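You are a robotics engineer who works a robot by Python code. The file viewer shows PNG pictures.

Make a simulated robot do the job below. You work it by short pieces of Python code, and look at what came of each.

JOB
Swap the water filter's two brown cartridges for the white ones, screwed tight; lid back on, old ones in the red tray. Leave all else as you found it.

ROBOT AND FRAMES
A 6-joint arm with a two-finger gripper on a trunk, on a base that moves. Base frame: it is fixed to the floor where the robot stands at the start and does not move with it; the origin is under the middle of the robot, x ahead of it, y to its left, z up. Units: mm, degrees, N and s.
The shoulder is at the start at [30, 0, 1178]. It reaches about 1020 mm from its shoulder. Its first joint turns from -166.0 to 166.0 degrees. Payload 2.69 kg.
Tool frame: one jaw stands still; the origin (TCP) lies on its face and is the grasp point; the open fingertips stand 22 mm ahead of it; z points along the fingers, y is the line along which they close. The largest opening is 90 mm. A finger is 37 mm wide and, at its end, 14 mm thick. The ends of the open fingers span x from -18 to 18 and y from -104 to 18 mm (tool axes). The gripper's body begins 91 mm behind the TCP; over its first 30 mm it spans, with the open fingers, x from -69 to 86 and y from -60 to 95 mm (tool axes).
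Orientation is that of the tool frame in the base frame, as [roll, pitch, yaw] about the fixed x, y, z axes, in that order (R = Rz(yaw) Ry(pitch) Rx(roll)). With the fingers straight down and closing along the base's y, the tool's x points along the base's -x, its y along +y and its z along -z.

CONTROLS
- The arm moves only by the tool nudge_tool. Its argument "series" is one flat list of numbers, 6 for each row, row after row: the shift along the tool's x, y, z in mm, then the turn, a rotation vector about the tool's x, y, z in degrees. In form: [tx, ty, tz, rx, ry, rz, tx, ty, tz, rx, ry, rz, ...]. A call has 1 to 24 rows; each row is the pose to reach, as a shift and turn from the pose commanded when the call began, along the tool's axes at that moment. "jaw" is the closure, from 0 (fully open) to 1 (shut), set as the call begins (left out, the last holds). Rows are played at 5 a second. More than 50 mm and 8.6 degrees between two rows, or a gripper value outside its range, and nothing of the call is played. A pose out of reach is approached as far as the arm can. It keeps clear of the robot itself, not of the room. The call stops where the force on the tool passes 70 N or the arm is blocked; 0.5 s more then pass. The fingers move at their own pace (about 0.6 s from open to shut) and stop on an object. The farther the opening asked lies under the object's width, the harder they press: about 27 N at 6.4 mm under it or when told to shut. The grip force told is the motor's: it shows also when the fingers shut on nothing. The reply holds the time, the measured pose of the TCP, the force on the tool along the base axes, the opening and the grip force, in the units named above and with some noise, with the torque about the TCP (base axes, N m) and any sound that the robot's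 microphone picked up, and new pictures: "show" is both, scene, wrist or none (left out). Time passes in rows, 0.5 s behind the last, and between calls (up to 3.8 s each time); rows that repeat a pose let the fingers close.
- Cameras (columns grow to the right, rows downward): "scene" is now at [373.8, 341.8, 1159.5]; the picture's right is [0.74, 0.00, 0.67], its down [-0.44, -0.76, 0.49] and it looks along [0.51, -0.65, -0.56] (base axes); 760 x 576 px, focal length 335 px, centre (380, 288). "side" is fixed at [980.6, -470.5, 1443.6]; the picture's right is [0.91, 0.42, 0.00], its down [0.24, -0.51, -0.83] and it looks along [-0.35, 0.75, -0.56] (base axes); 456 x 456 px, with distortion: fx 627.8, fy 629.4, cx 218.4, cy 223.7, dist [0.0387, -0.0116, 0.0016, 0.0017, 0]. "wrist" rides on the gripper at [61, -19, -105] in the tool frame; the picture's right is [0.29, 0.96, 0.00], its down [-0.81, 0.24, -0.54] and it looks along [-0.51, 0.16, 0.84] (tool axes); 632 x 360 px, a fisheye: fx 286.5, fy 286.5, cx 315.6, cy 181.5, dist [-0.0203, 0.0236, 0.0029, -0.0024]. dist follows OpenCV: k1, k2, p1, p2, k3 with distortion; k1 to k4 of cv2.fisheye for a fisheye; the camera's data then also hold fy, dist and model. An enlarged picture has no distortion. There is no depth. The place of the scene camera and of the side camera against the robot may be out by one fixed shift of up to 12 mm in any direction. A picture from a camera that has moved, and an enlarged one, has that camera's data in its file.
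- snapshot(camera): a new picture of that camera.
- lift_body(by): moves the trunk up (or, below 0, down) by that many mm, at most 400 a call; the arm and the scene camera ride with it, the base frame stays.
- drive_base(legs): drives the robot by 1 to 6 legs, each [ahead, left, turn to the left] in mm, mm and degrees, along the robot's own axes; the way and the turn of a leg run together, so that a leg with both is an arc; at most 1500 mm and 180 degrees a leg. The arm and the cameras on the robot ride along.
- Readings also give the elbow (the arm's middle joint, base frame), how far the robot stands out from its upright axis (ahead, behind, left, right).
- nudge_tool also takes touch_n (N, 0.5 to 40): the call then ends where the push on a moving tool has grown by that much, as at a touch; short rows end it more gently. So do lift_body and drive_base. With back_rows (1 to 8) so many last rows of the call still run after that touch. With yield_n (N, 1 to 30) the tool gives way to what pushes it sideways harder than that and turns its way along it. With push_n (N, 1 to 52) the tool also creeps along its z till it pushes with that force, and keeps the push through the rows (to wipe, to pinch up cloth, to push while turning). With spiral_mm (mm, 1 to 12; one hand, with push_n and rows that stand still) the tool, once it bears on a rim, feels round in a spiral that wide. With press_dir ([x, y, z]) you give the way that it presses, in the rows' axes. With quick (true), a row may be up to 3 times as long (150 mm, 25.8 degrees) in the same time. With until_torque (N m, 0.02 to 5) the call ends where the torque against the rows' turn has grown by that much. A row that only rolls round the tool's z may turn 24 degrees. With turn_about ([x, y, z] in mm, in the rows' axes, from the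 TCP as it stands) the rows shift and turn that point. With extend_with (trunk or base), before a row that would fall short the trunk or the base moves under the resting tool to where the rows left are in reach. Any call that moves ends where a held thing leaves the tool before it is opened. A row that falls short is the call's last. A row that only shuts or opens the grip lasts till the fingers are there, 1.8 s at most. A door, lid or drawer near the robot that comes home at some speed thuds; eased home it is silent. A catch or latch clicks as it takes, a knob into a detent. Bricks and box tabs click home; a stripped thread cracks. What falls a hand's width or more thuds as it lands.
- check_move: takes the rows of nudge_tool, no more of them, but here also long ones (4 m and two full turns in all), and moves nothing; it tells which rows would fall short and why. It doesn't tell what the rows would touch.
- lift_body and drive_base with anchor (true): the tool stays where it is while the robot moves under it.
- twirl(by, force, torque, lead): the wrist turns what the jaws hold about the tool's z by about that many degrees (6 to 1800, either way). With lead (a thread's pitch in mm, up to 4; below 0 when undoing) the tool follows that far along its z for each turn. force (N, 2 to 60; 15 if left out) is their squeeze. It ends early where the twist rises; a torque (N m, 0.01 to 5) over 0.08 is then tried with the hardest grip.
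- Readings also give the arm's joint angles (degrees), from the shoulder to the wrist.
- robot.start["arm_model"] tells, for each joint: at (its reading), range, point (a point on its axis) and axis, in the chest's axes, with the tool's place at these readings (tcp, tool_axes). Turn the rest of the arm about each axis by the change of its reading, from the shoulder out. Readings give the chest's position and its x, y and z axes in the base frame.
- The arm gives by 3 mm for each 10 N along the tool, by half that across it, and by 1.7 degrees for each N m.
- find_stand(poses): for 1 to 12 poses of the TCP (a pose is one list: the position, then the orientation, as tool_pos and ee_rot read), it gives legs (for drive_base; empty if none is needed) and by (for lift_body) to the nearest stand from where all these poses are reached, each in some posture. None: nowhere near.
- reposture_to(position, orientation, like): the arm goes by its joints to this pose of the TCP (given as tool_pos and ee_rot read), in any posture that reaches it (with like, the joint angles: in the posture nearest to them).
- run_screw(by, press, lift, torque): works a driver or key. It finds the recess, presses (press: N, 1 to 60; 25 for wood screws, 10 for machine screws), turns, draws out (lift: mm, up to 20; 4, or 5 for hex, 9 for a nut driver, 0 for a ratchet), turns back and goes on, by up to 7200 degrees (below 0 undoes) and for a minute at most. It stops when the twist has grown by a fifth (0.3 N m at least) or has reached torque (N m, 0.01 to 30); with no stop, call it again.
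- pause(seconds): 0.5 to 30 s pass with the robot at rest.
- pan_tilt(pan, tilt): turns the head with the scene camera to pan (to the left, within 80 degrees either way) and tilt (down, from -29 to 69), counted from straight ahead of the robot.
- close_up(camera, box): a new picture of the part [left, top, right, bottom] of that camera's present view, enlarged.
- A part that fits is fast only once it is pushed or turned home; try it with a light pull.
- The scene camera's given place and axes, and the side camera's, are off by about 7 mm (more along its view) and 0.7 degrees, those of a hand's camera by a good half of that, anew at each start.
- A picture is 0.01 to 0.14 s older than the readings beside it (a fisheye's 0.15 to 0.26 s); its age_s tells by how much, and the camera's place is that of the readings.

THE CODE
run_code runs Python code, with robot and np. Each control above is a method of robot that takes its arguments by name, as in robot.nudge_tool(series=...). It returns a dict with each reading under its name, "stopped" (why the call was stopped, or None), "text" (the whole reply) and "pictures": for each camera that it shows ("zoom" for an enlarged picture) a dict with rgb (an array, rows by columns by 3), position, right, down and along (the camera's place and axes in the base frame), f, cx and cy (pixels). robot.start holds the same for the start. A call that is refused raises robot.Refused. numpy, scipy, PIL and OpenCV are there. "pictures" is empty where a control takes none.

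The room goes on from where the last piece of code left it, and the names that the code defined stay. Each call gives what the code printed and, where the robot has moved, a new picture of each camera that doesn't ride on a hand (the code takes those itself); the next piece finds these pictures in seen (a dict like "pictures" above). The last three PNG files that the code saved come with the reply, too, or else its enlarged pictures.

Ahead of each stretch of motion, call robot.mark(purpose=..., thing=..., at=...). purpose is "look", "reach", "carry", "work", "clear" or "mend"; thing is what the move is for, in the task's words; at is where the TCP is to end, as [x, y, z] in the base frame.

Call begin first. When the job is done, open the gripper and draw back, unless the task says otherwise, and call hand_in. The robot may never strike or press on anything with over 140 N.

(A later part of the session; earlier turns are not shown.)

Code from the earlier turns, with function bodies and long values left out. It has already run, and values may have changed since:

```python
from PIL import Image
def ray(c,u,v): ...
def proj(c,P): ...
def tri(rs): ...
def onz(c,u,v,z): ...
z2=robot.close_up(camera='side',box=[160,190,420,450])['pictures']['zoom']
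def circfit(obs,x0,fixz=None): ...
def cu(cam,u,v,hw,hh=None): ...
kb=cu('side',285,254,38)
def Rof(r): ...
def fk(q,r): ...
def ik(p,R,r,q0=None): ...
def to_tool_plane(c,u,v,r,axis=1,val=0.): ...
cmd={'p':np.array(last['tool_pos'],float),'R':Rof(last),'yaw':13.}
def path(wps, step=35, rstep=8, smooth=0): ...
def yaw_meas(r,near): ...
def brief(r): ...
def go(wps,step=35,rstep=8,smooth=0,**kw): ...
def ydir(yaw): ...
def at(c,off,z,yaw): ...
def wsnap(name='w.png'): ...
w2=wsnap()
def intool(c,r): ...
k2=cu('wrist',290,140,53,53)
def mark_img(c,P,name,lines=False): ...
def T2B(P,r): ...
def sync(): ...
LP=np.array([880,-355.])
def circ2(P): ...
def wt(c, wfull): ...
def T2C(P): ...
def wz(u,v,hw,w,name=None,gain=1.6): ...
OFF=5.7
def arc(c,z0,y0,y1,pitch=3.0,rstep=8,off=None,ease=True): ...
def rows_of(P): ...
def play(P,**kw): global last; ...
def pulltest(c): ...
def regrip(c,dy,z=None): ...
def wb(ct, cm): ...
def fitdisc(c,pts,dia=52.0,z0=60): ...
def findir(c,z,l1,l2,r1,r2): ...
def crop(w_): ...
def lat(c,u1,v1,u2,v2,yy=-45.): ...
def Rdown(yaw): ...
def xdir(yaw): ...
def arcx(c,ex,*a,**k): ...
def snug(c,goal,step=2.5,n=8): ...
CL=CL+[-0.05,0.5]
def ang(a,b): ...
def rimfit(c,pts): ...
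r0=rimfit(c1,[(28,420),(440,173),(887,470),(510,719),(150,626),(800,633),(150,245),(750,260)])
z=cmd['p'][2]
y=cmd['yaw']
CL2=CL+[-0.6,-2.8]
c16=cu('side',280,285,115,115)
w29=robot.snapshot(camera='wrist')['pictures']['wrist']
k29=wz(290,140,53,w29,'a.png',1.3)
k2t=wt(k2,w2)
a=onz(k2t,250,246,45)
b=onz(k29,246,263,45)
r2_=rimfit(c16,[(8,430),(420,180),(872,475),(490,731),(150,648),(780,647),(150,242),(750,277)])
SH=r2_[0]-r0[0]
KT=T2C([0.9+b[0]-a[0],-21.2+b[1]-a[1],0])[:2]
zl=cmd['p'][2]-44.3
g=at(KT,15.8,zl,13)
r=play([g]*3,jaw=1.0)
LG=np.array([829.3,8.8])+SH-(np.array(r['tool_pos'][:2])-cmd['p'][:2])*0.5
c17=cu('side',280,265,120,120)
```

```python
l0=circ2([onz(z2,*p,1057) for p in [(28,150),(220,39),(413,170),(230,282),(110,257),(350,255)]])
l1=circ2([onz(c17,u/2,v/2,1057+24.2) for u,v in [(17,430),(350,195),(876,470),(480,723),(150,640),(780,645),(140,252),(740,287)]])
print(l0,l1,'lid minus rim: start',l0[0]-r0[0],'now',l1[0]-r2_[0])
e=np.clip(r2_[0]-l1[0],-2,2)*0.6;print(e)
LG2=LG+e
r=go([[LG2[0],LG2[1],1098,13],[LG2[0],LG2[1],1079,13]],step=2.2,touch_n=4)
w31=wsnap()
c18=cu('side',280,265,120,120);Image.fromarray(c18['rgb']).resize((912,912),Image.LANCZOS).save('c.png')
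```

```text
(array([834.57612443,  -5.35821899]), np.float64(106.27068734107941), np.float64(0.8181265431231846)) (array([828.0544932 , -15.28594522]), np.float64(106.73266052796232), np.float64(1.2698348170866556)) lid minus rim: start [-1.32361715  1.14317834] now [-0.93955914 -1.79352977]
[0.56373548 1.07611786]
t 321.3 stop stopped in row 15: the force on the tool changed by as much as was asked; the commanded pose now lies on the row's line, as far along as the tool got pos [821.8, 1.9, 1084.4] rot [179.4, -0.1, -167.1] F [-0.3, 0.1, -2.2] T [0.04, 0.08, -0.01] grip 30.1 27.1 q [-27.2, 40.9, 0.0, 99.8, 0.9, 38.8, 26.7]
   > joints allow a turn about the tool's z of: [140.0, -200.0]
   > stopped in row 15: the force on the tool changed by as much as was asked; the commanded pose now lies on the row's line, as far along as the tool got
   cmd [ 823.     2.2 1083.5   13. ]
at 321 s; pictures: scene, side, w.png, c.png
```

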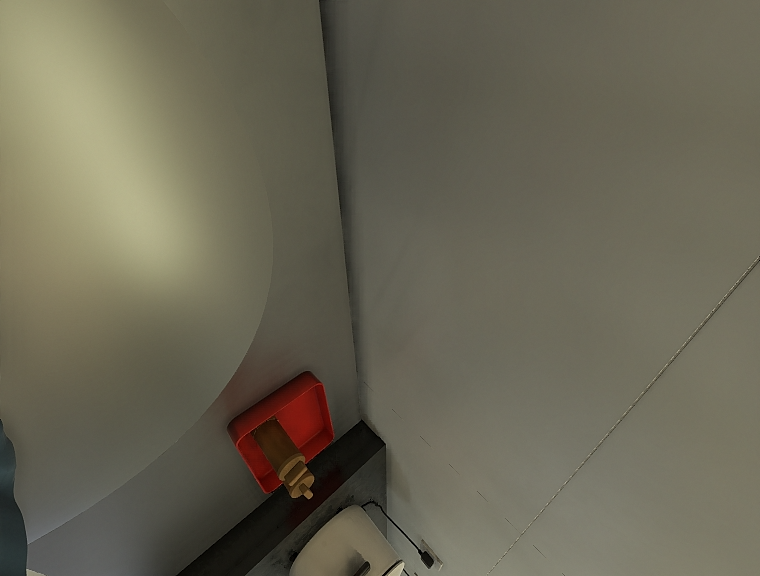

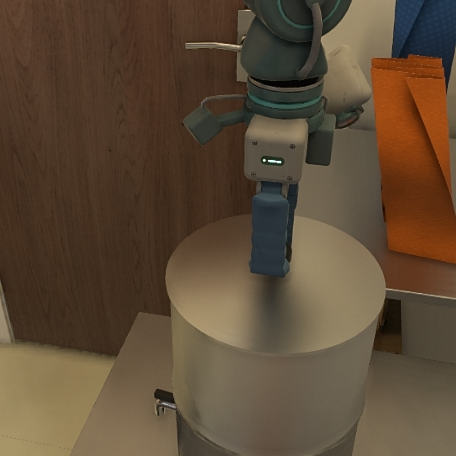

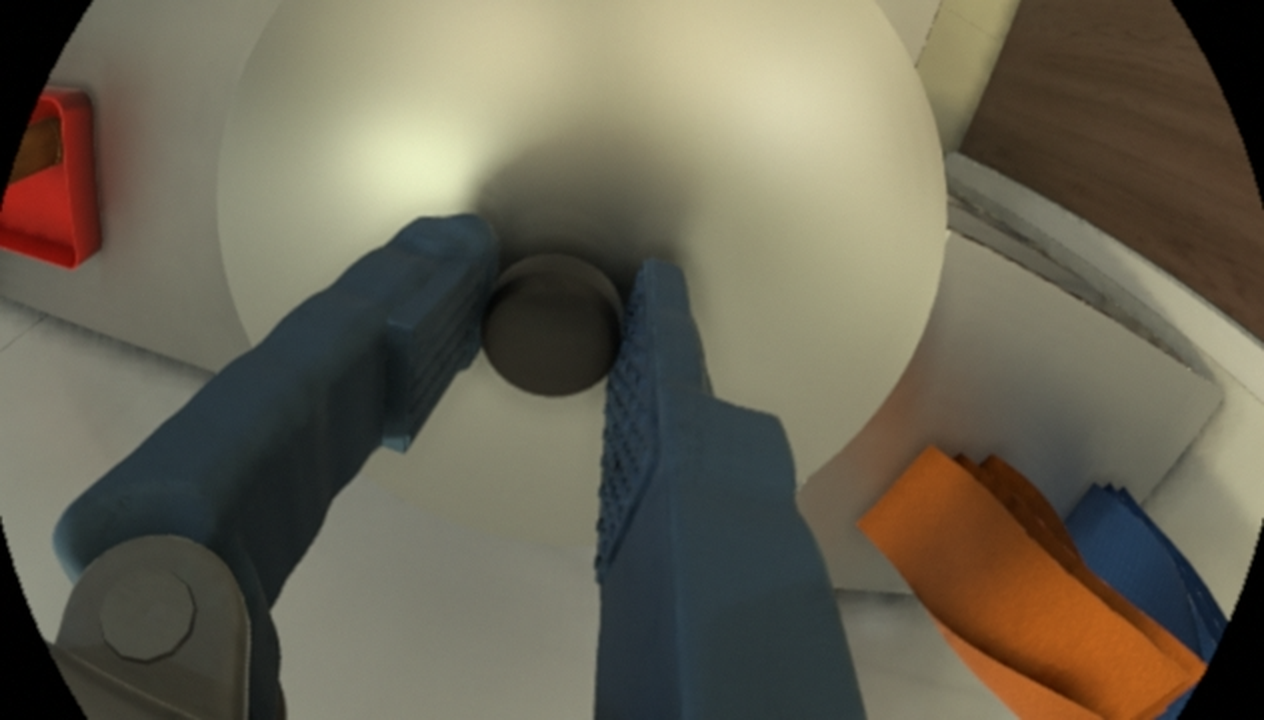

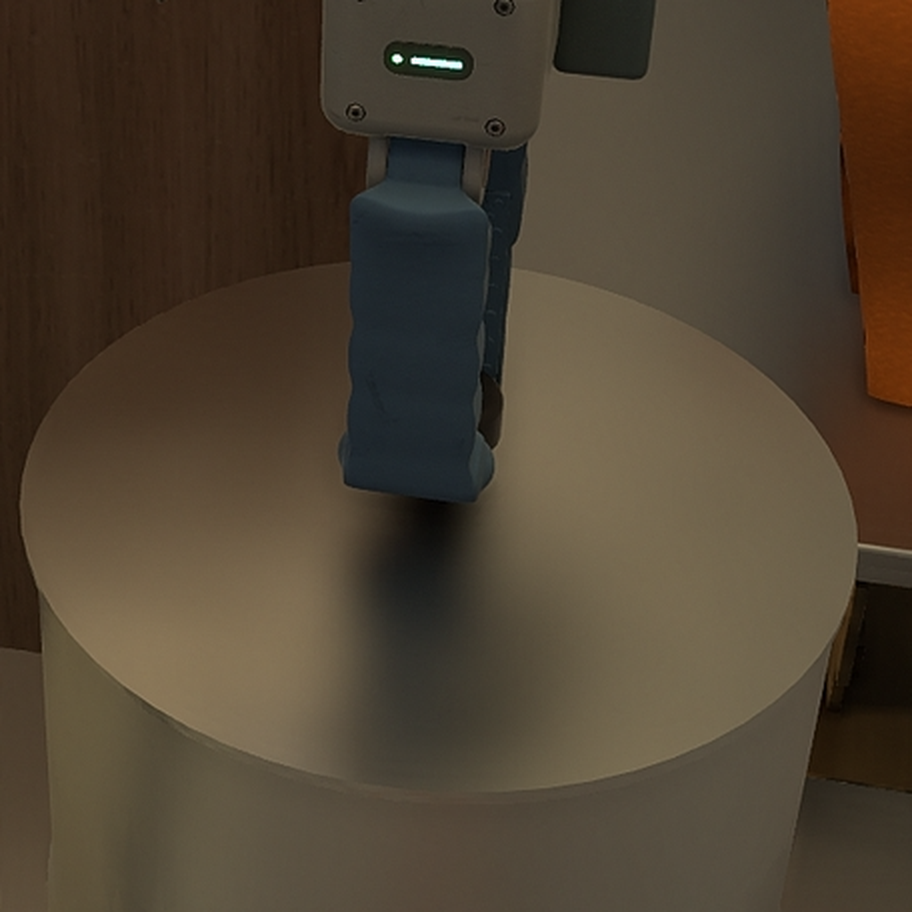

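```python
l2=circ2([onz(c18,u/2,v/2,1057) for u,v in [(20,500),(345,262),(858,545),(470,793),(150,706),(780,707),(140,317),(740,361)]]);print(l2,l2[0]-r2_[0])
z=cmd['p'][2];LG3=LG2+[0.6,0.2]
robot.mark(purpose='work',thing="water filter's lid",at=[LG3[0],LG3[1],z-1])
r=play([[LG3[0],LG3[1],z-d,13] for d in (0.3,1.5,3)])
if r['contact_force'][2]>2 and not r['stopped']:
    robot.mark(purpose='clear',thing="water filter's lid",at=[640,-90,1230])
    p=np.r_[LG3,z-1,13];yv=np.r_[ydir(13),0,0]
    play([p,p+0.5*yv,p+2.5*yv+[0,0,1,0],p+4*yv+[0,0,12,0],p+4*yv+[0,0,32,0]],jaw=0.3)
    go([p+4*yv+[0,0,90,0],[640,-90,1230,13]],step=40,smooth=25,jaw=0.0)
w32=wsnap()
c19=cu('side',280,300,130,130);Image.fromarray(c19['rgb']).resize((912,912),Image.LANCZOS).save('c.png')
```

```text
(array([826.89143533, -12.6244866 ]), np.float64(106.80959419876909), np.float64(1.3317523036790069)) [-2.10261701  0.86792884]
t 322.1 stop None pos [823.3, 3.5, 1084.1] rot [179.5, -0.1, -167.1] F [0.1, 0.1, 6.4] T [0.25, 0.09, 0.07] grip 30.1 26.8 q [-27.2, 41.1, 0.0, 99.4, 0.8, 39.0, 26.7]
   > joints allow a turn about the tool's z of: [140.0, -200.0]
t 323.6 stop None pos [821.2, 8.1, 1115.1] rot [-179.9, 0.0, -167.2] F [0.5, 0.4, 0.1] T [0.0, 0.04, 0.0] grip 63.0 0.0 q [-27.8, 38.3, 0.0, 98.5, 0.0, 42.9, 28.0]
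   > joints allow a turn about the tool's z of: [140.0, -200.0]
t 325.9 stop None pos [640.7, -89.3, 1229.3] rot [-179.9, 0.0, -167.2] F [-0.2, 0.5, -0.3] T [-0.01, 0.0, 0.04] grip 90.1 0.0 q [-34.9, 5.9, 0.0, 129.5, -0.1, 44.5, 35.1]
   > joints allow a turn about the tool's z of: [130.0, -200.0]
at 326 s; pictures: scene, side, w.png, c.png
```

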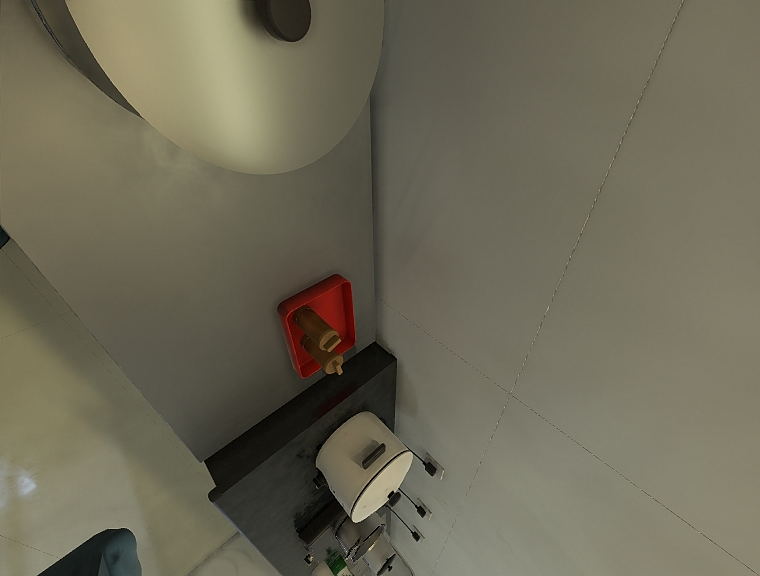

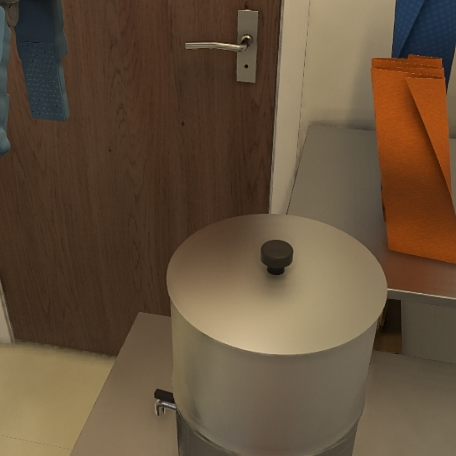

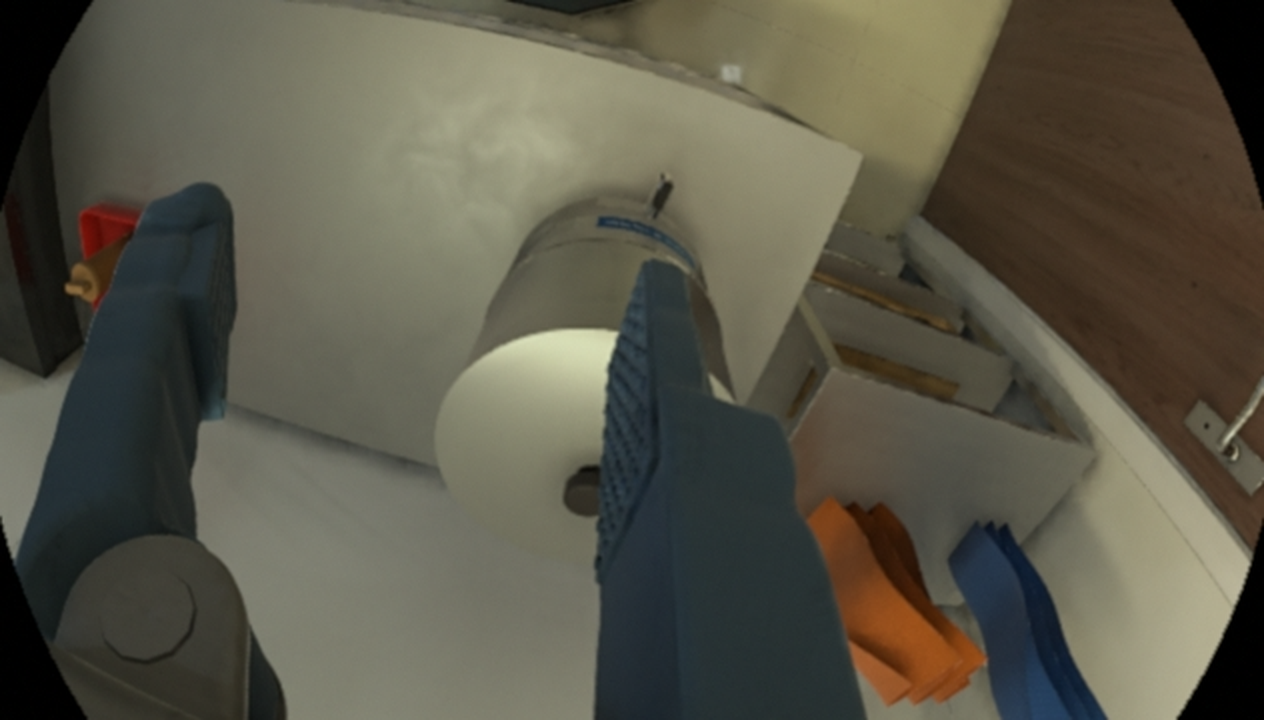

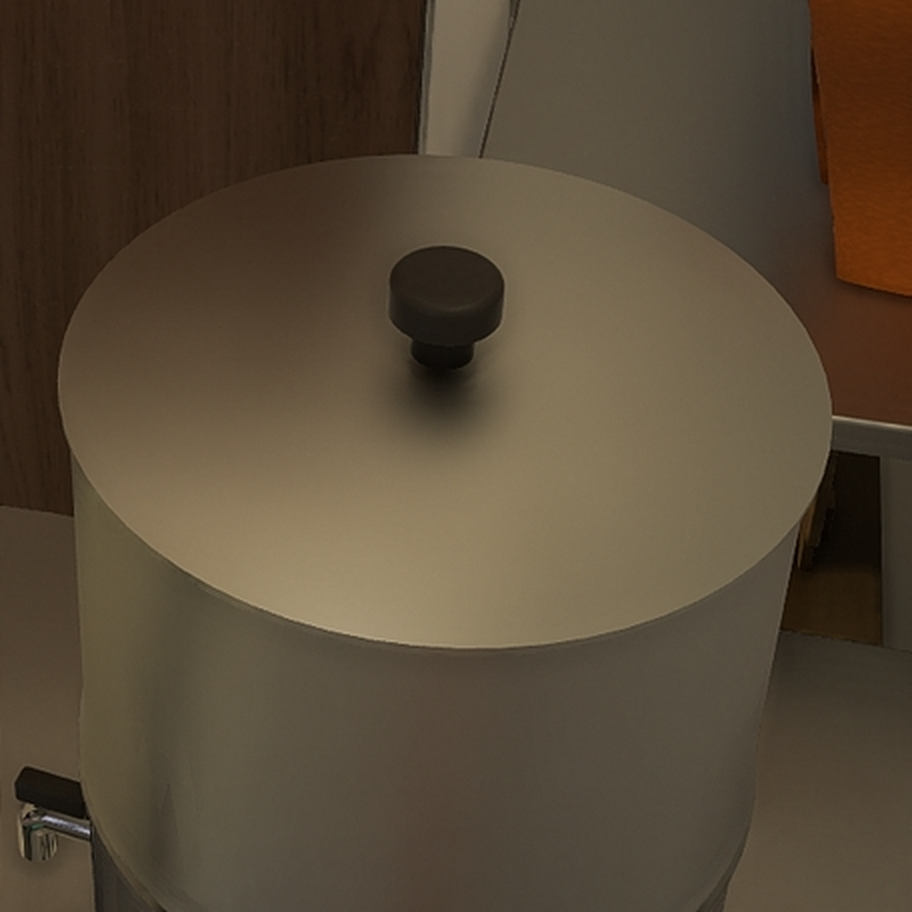

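```python
l3=circ2([onz(c19,u/2,v/2,1057) for u,v in [(58,380),(430,154),(833,420),(480,649),(200,585),(740,578)]]);print(l3,l3[0]-r2_[0])
print('knob shift',onz(c19,447/2,278/2,1090)-onz(kb,234,179,1090),'filter shift',SH)
t=cu('scene',320,325,80,60)
```

```text
(array([828.96752256, -12.94753363]), np.float64(106.73352524703279), np.float64(0.5046847920641154)) [-0.02652978  0.54488181]
knob shift [-6.02194293 -7.99047026  0.        ] filter shift [-6.90568924 -6.99101811]
at 326 s; pictures: 314_zoom.png
```

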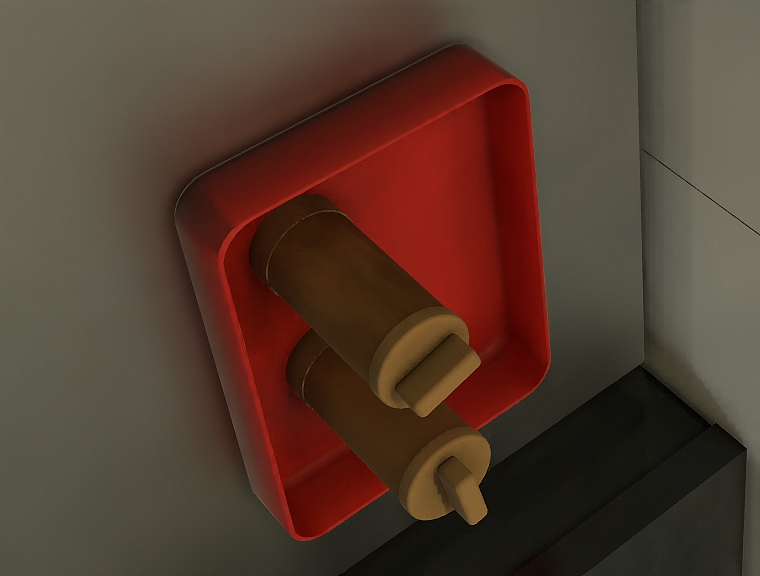

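Request:
hand_in()

```text
Handed in.
```

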